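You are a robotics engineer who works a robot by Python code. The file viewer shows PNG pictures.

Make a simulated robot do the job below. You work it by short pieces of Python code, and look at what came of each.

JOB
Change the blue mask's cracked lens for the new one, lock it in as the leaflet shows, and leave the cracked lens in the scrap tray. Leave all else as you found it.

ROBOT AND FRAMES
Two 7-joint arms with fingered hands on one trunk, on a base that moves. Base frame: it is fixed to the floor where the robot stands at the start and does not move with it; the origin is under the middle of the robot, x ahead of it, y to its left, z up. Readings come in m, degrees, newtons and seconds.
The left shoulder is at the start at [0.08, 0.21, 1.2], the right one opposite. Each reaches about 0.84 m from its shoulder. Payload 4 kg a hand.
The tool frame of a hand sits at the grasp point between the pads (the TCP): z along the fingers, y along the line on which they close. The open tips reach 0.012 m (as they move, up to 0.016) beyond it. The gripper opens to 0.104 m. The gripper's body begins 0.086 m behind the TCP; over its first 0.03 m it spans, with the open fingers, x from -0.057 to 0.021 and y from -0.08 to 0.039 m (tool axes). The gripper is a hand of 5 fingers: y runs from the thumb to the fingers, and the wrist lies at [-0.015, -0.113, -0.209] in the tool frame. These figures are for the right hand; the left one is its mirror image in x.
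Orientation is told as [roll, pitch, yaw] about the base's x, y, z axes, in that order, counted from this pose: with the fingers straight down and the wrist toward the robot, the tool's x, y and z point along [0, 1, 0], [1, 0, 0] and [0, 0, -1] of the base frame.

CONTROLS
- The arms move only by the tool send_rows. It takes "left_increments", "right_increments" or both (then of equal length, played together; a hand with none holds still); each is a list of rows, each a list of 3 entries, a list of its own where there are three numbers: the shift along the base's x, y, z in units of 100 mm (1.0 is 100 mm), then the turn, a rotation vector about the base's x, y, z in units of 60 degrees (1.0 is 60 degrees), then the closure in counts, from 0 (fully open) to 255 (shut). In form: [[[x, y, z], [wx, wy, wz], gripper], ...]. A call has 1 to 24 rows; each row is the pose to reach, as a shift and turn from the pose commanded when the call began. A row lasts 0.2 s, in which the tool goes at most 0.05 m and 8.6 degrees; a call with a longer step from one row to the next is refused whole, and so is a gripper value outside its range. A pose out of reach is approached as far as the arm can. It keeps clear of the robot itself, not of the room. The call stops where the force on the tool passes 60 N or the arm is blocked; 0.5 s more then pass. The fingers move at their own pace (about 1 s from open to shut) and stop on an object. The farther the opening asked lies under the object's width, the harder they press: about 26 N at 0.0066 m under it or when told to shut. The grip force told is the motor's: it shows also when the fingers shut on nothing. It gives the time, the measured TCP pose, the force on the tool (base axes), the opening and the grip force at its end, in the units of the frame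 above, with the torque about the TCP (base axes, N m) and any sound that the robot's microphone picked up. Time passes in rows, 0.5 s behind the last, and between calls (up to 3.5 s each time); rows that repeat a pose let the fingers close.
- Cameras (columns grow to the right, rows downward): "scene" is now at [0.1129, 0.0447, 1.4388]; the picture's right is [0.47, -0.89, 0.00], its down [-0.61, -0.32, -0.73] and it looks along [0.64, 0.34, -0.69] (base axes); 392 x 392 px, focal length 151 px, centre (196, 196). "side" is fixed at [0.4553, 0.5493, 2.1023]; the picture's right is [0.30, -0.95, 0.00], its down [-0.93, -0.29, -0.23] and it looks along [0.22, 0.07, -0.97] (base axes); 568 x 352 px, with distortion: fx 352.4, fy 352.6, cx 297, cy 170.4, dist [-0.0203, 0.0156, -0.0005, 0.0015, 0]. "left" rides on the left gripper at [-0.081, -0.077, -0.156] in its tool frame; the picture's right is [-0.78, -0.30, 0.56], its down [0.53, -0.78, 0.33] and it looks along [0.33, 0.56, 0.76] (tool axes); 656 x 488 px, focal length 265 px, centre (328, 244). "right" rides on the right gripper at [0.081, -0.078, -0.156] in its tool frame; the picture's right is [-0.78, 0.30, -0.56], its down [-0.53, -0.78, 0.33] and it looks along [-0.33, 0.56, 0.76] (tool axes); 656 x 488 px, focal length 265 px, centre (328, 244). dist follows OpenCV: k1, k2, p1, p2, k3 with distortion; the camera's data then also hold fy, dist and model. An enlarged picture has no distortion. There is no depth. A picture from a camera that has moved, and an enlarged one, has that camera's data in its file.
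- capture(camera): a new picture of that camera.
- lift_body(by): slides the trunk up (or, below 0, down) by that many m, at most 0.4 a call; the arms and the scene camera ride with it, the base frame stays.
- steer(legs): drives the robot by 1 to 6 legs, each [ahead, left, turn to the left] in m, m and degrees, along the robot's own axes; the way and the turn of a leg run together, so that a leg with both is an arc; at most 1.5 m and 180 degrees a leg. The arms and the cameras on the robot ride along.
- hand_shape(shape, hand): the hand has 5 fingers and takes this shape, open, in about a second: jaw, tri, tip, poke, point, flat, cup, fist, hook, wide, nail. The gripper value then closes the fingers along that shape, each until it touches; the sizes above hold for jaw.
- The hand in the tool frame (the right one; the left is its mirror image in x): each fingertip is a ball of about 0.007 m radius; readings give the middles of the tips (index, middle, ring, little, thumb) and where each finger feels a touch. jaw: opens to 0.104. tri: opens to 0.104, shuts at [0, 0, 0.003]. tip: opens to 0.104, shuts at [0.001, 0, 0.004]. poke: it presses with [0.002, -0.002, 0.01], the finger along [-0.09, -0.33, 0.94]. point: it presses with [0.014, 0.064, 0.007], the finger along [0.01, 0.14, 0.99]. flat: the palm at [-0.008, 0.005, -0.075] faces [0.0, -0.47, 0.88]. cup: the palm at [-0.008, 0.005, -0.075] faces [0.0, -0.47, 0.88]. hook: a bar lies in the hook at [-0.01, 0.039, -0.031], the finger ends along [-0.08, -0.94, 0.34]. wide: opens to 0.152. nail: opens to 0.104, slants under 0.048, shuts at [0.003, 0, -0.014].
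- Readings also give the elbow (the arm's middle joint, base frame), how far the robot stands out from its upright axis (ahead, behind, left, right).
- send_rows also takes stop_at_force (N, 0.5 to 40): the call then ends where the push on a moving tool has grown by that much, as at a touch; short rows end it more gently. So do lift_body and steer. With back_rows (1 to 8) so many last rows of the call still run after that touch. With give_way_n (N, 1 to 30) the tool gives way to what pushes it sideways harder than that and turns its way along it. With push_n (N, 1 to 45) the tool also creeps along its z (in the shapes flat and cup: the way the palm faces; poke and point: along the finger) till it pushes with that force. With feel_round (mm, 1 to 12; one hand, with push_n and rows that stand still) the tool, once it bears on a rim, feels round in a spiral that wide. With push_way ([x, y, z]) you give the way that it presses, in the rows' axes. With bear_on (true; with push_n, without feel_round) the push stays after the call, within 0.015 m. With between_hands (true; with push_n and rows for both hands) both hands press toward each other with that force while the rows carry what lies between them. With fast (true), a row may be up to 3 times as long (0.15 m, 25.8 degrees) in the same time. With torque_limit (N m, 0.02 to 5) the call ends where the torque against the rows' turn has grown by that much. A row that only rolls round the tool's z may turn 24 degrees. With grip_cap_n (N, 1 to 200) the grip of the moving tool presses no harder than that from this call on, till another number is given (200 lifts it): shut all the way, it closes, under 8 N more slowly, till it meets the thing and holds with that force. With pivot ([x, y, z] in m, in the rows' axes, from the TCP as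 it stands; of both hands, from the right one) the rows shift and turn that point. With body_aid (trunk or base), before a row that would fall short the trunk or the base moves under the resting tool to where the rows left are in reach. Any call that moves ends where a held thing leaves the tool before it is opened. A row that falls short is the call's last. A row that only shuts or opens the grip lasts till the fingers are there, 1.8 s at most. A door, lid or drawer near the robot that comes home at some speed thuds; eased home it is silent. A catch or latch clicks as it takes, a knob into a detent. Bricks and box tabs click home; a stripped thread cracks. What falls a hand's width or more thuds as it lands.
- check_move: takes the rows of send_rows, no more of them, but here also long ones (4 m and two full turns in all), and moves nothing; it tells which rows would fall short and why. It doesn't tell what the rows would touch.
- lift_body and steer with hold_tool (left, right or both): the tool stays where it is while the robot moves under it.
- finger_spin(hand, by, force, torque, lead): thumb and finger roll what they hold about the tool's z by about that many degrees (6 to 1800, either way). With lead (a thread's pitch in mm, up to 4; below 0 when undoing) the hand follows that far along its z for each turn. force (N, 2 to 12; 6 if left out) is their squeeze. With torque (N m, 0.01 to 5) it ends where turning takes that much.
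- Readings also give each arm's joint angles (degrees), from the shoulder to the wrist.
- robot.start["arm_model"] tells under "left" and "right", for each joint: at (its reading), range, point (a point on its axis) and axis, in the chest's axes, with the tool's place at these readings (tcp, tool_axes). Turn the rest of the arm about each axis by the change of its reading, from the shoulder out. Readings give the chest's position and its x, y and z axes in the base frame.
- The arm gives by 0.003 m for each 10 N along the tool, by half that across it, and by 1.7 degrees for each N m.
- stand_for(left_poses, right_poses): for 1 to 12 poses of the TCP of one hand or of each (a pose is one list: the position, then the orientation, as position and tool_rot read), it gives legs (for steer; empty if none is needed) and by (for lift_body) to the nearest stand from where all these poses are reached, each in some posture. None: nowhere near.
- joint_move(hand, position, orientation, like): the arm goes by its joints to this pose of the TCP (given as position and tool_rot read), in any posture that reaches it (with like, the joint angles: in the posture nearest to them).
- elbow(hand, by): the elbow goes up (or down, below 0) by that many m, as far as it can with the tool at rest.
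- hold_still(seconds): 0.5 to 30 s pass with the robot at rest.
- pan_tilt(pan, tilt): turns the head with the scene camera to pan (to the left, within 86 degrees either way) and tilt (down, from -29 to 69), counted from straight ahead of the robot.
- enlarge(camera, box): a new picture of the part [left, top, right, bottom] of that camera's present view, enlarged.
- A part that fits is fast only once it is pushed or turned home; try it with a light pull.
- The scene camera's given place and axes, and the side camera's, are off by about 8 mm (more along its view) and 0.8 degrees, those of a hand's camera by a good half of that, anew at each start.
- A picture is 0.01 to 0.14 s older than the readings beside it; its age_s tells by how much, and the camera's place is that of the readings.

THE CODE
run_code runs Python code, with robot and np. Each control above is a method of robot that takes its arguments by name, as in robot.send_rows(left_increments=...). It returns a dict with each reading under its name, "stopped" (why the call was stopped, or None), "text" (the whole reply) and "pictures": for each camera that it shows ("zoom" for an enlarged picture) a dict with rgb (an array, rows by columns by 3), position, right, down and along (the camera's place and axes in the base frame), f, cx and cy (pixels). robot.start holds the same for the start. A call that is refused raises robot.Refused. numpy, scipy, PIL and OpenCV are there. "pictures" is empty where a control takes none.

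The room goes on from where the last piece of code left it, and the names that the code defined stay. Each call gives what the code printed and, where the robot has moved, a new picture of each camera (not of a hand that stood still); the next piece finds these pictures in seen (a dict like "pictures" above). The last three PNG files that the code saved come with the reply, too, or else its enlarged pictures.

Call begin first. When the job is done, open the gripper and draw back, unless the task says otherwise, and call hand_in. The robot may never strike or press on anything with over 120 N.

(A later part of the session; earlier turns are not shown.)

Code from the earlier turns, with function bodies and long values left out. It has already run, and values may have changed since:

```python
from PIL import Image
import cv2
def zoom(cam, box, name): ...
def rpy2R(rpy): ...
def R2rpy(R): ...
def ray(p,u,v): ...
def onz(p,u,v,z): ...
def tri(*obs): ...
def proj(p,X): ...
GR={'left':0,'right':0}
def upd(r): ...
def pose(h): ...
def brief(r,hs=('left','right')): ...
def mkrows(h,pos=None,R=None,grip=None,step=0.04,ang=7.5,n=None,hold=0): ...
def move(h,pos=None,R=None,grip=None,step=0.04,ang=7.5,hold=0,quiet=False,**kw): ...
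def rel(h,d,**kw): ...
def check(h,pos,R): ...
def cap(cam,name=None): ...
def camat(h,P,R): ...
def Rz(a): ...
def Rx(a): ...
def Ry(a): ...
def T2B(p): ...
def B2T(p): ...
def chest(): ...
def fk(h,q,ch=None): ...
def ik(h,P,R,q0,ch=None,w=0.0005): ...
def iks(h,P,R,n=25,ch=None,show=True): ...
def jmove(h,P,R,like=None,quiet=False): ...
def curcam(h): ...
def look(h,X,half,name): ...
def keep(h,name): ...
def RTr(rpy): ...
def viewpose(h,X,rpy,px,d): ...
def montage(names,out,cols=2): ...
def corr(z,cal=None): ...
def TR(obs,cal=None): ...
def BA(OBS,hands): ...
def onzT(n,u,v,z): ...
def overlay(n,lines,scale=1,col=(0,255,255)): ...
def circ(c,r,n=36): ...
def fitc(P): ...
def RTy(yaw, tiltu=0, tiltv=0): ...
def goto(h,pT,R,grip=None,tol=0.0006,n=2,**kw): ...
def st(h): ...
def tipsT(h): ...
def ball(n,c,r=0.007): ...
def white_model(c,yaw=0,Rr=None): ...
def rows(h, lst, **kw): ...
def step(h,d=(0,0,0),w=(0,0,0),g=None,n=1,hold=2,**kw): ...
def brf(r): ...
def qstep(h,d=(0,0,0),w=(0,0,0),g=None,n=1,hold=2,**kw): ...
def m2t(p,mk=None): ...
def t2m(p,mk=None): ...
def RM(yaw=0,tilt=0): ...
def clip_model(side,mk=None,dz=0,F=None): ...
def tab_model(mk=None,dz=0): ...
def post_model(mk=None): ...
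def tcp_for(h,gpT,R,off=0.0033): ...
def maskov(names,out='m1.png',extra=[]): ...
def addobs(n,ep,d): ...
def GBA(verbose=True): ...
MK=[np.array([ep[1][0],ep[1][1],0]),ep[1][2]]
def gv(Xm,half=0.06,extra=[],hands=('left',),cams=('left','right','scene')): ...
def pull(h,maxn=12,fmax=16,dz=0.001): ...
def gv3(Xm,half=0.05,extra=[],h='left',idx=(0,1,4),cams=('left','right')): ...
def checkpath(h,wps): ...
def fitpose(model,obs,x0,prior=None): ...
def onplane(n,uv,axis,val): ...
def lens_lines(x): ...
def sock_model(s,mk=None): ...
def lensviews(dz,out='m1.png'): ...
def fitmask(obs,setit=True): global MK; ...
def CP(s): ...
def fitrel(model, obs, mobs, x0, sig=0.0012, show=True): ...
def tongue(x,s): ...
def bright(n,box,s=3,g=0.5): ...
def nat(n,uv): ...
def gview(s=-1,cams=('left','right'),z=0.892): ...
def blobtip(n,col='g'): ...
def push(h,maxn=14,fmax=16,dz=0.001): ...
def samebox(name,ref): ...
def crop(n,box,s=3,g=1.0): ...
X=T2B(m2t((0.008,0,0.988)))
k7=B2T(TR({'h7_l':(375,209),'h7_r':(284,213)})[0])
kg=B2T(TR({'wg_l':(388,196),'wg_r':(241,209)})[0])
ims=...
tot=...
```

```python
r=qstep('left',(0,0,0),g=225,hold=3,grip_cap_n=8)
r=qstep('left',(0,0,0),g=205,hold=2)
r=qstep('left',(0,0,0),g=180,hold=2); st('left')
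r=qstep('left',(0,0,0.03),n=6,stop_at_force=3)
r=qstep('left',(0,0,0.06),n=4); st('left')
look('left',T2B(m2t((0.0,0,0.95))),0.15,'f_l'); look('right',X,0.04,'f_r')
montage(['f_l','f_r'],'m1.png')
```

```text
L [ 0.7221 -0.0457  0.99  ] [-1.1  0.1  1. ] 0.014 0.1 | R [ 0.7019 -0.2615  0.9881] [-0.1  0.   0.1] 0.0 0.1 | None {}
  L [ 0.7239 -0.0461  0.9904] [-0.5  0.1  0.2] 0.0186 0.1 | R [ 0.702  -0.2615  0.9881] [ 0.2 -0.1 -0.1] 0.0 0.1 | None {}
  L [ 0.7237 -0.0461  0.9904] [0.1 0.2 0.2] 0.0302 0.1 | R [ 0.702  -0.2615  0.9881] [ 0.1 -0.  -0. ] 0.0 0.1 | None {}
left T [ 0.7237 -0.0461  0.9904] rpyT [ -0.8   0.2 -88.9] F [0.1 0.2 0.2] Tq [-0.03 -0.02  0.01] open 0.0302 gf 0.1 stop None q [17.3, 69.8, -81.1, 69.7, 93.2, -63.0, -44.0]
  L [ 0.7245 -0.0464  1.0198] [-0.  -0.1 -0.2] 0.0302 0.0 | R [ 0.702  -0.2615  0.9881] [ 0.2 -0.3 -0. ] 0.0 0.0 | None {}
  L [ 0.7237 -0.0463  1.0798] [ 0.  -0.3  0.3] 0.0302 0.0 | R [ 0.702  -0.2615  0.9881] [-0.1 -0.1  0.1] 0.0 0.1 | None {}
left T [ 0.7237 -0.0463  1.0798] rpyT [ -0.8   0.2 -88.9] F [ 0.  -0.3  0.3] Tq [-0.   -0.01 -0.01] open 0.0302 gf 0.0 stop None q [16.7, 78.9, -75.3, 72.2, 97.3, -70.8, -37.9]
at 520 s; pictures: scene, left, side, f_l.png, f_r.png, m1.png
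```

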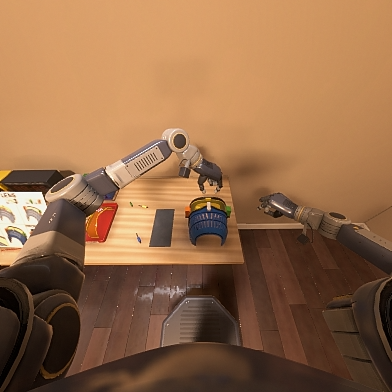

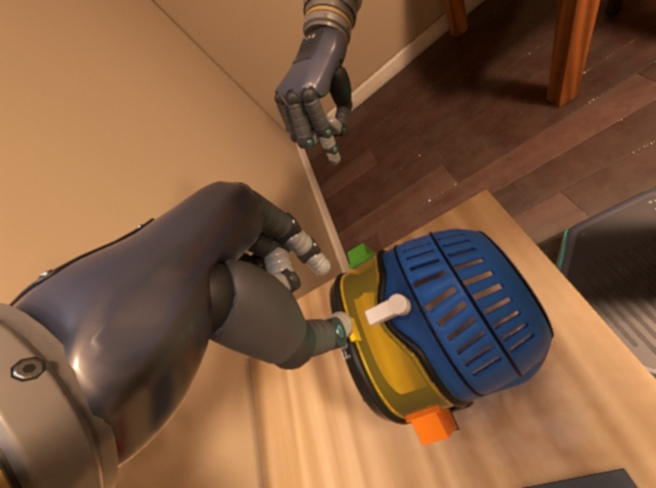

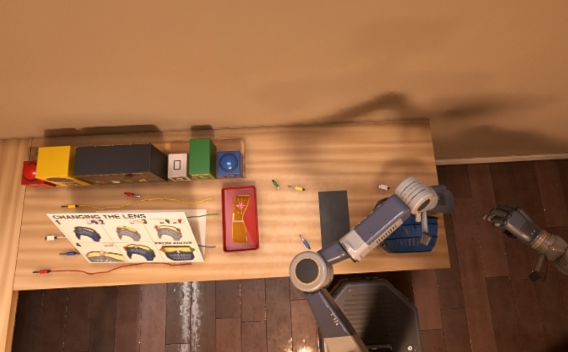

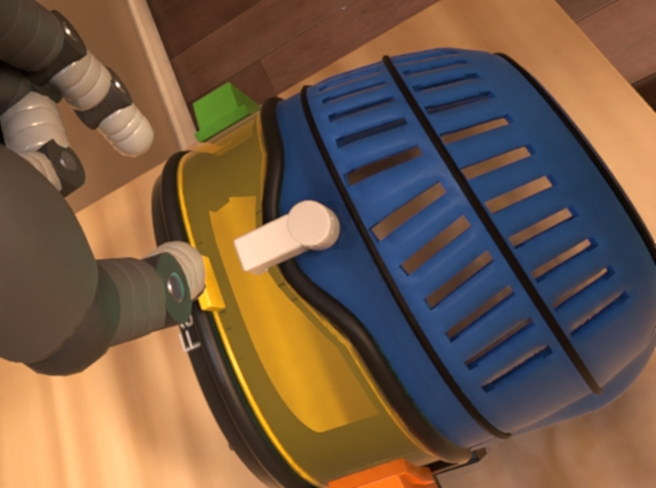

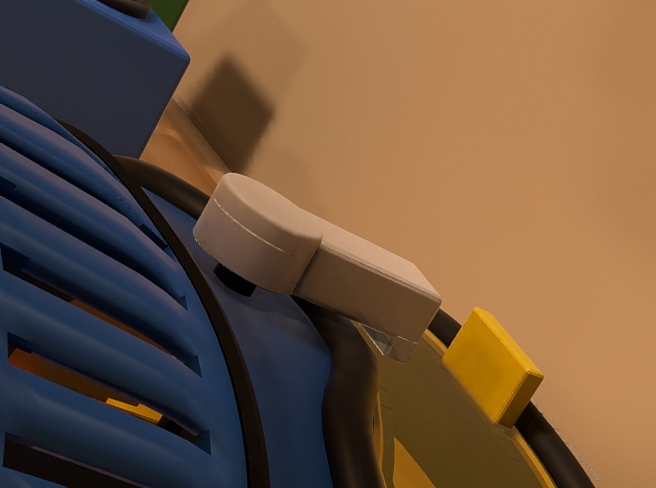

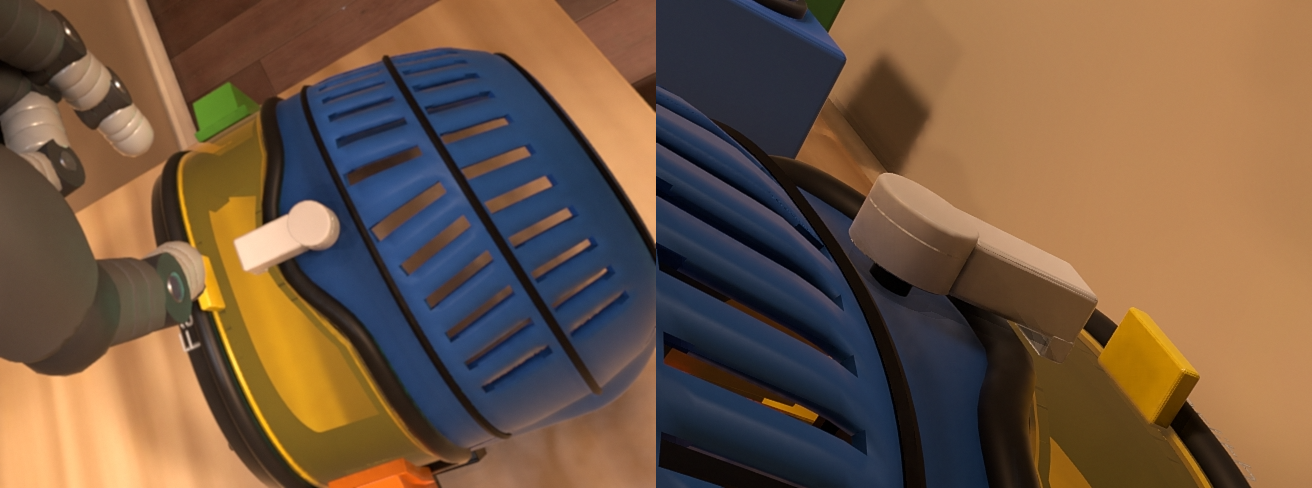

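```python
r=goto('left',(0.60,0.16,1.12),RTy(-70),n=0,step=0.03,ang=5)
r=qstep('left',(0,0,0),g=0,hold=3,grip_cap_n=200)
s0=robot.start['pictures']['side']['rgb']; s1=cap('side')['rgb']
montage([cv2.resize(s0,None,fx=2.4,fy=2.4,interpolation=cv2.INTER_CUBIC),cv2.resize(s1,None,fx=2.4,fy=2.4,interpolation=cv2.INTER_CUBIC)],'m1.png',cols=1)
z1=zoom('side',[40,190,215,290],'leaf.png')
z2=zoom('side',[350,165,475,265],'mk.png')
Image.open('m1.png').save('m2.png')
```

```text
left T [0.6002 0.162  1.1214] rpyT [ -0.2  -0.4 -69.8] F [ 0.7 -0.1  1. ] Tq [0.02 0.05 0.04] open 0.0302 gf 0.0 stop None q [67.7, 76.5, -72.6, 116.0, 99.9, -77.0, -23.4]
  L [0.5993 0.1603 1.1211] [-0. -0.  0.] 0.0966 0.0 | R [ 0.7013 -0.2602  0.9894] [-0.  -0.1  0. ] 0.0 0.0 | None {}
at 532 s; pictures: scene, left, side, leaf.png, mk.png, m2.png
```

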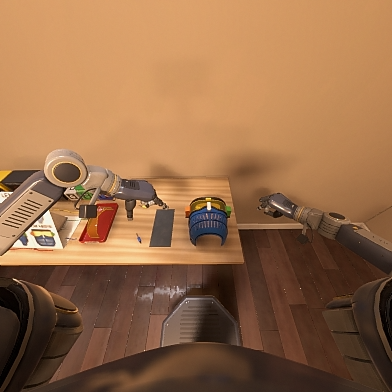

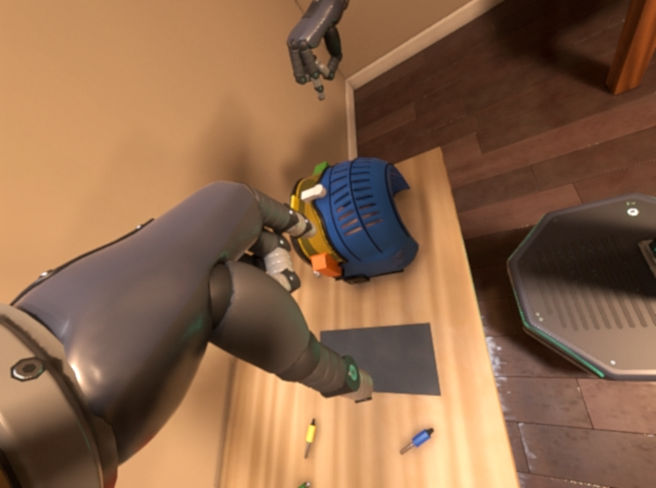

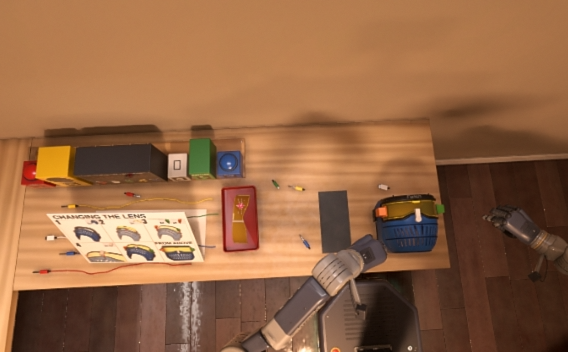

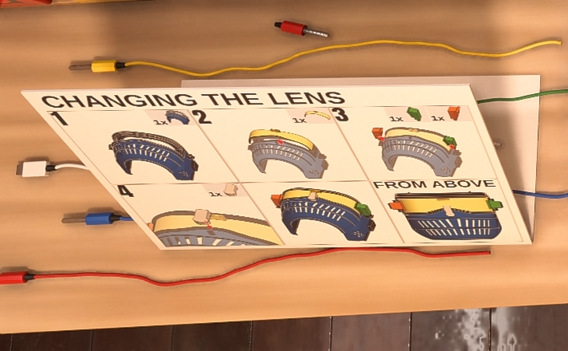

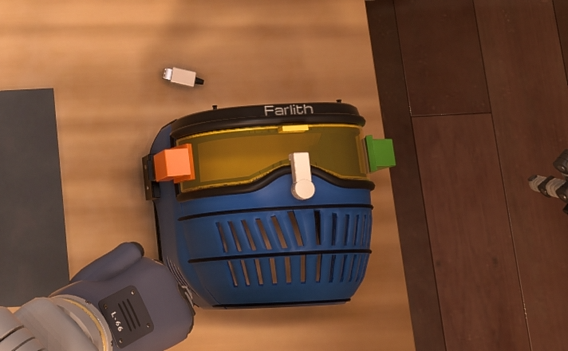

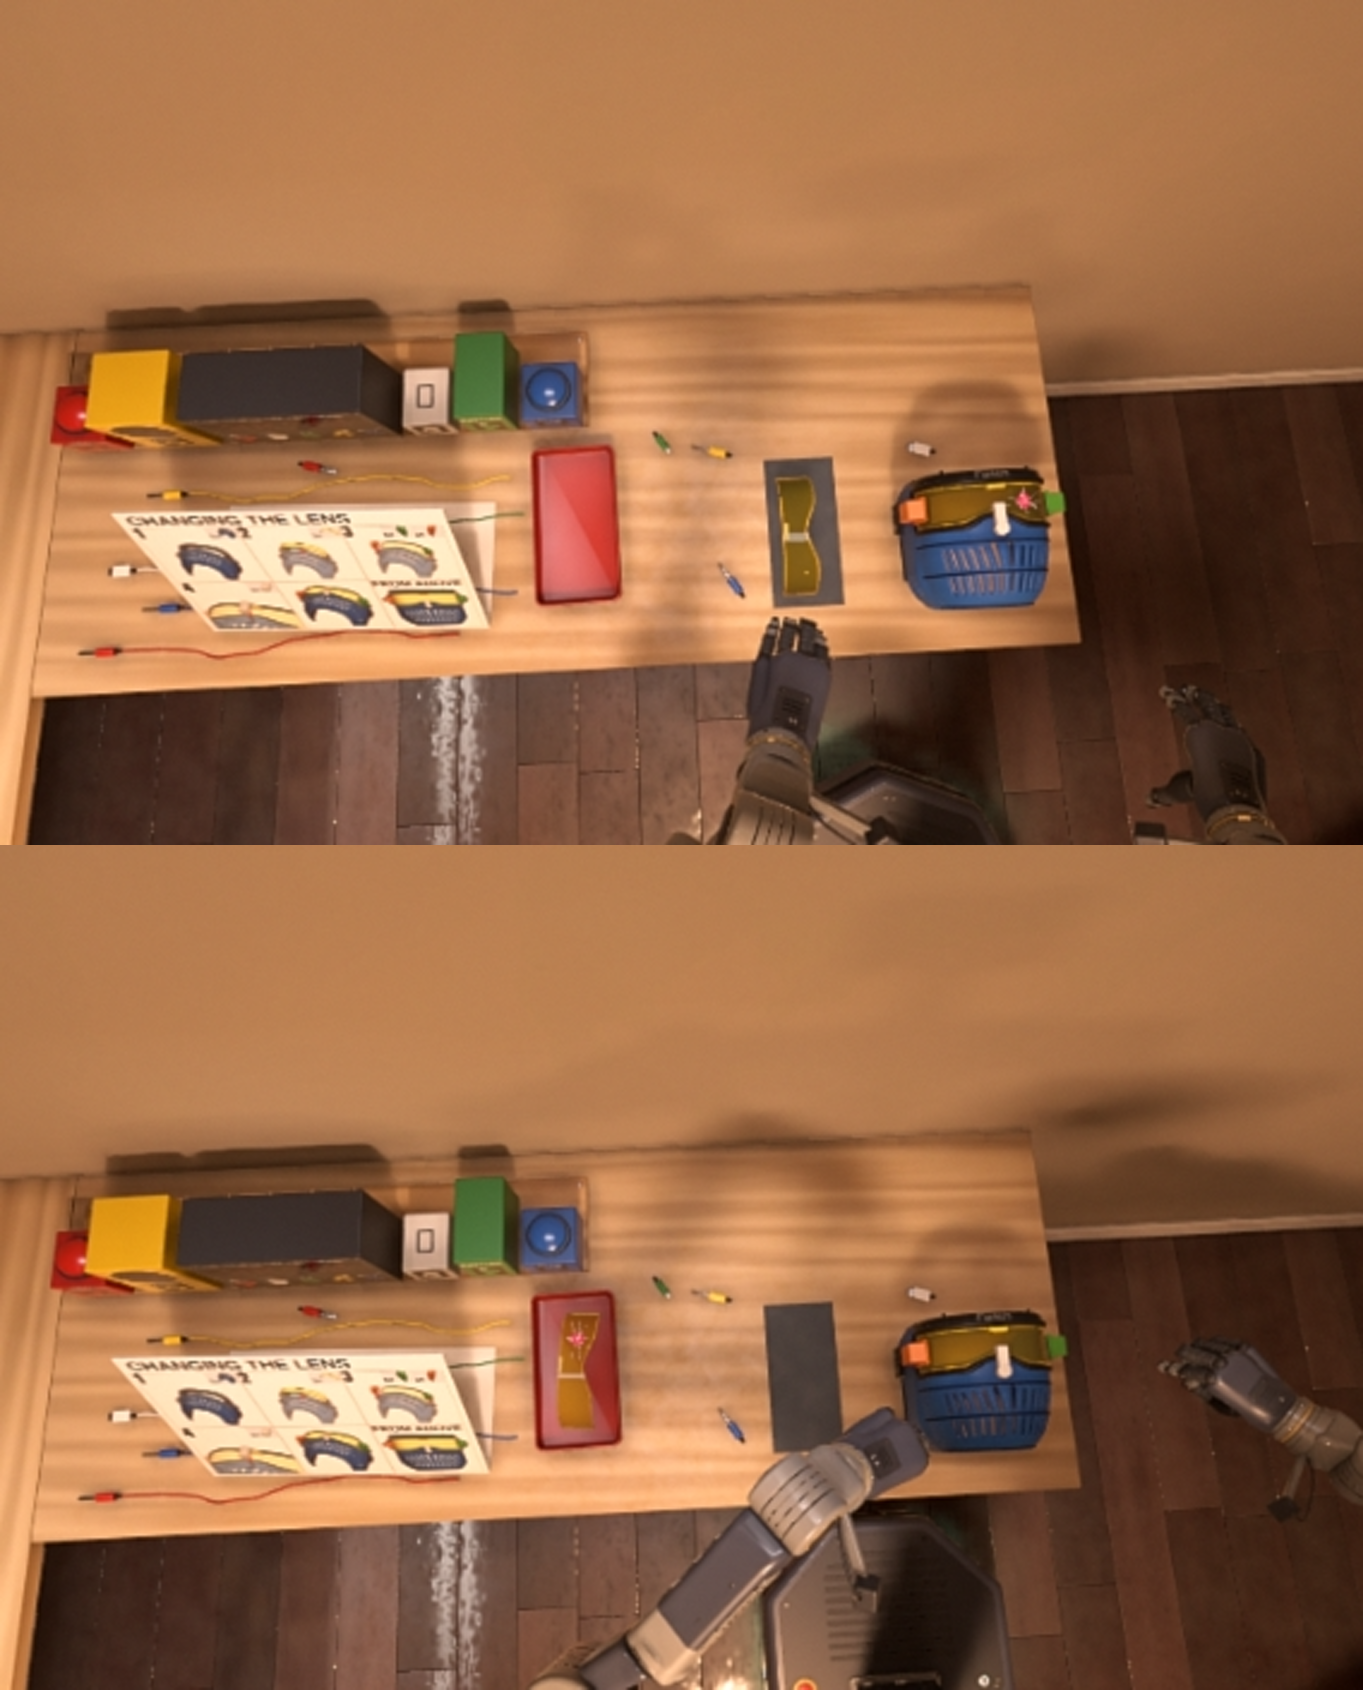

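```python
r=qstep('right',(-0.03,-0.06,0.08),n=5)
r=upd(robot.hand_shape(shape='jaw',hand='right')); GR['right']=0
r=upd(robot.hand_shape(shape='jaw',hand='left')); GR['left']=0
r=upd(robot.steer(legs=[[-0.18,0,0]])); print(r['stopped'], r.get('heard'))
r=upd(robot.hold_still(seconds=2)); st('left'); st('right')
z2=zoom('side',[350,165,475,265],'mk.png')
z3=zoom('side',[190,175,295,260],'tray.png')
```

```text
L [0.5996 0.1602 1.1211] [-0.2  0.1 -0. ] 0.0966 0.1 | R [ 0.6709 -0.3199  1.0701] [-0.3 -0.2  0.1] 0.0 0.1 | None {}
None None
left T [0.4167 0.1601 1.1206] rpyT [ -0.1  -0.4 -69.6] F [-0.1  0.2  0.1] Tq [-0.02 -0.02  0.  ] open 0.096 gf 0.0 stop None q [67.7, 76.4, -72.7, 116.2, 99.8, -76.9, -23.3]
right T [ 0.4892 -0.3201  1.0693] rpyT [ -0.2 -35.   45.3] F [-0.1  0.  -0.1] Tq [0.01 0.01 0.02] open 0.1025 gf 0.0 stop None q [95.7, 86.8, -112.4, 95.1, -8.0, 41.3, 76.5]
at 542 s; pictures: scene, right, left, side, mk.png, tray.png
```

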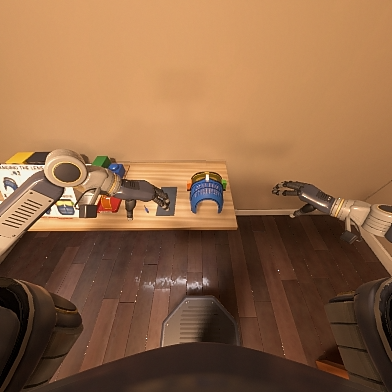

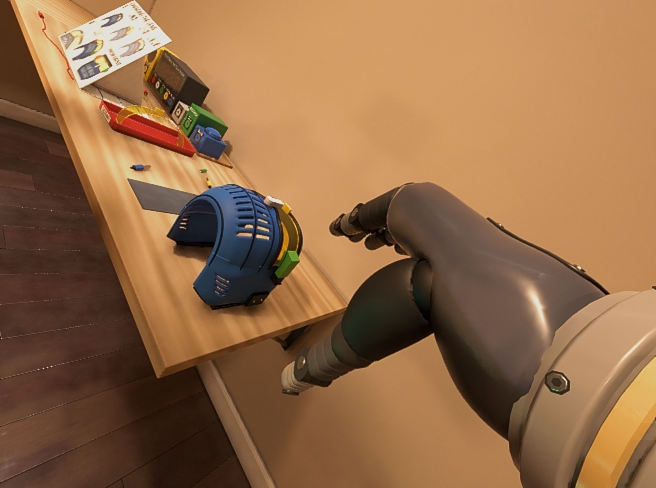

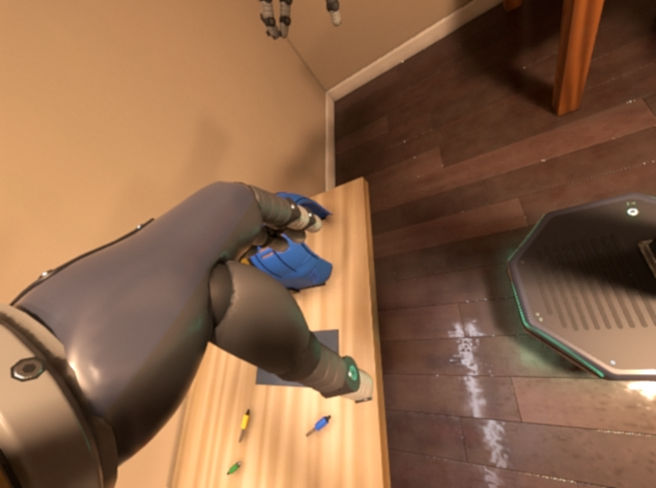

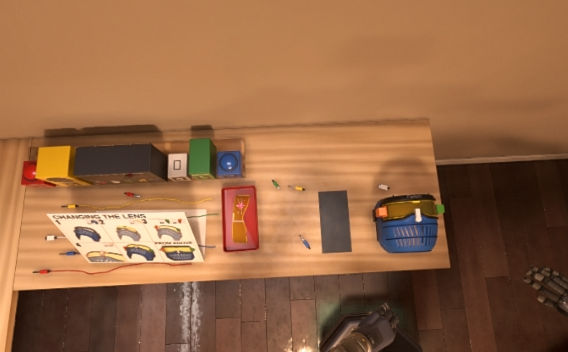

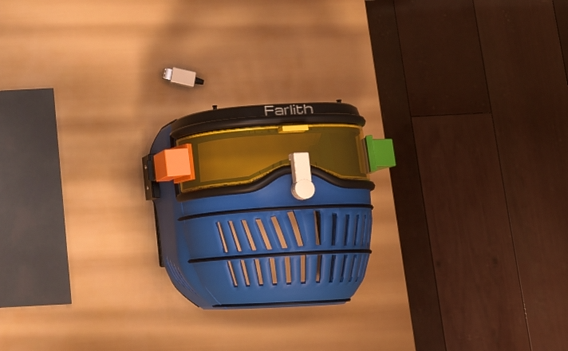

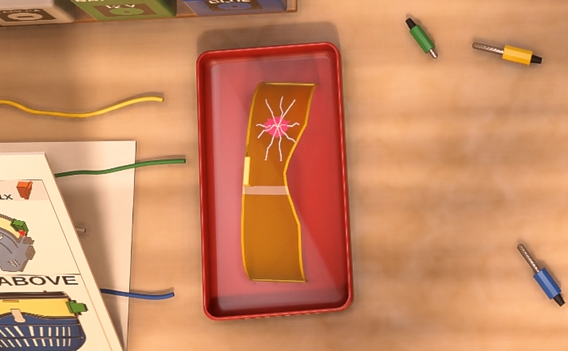

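Request:
hand_in()

```text
Handed in.
```

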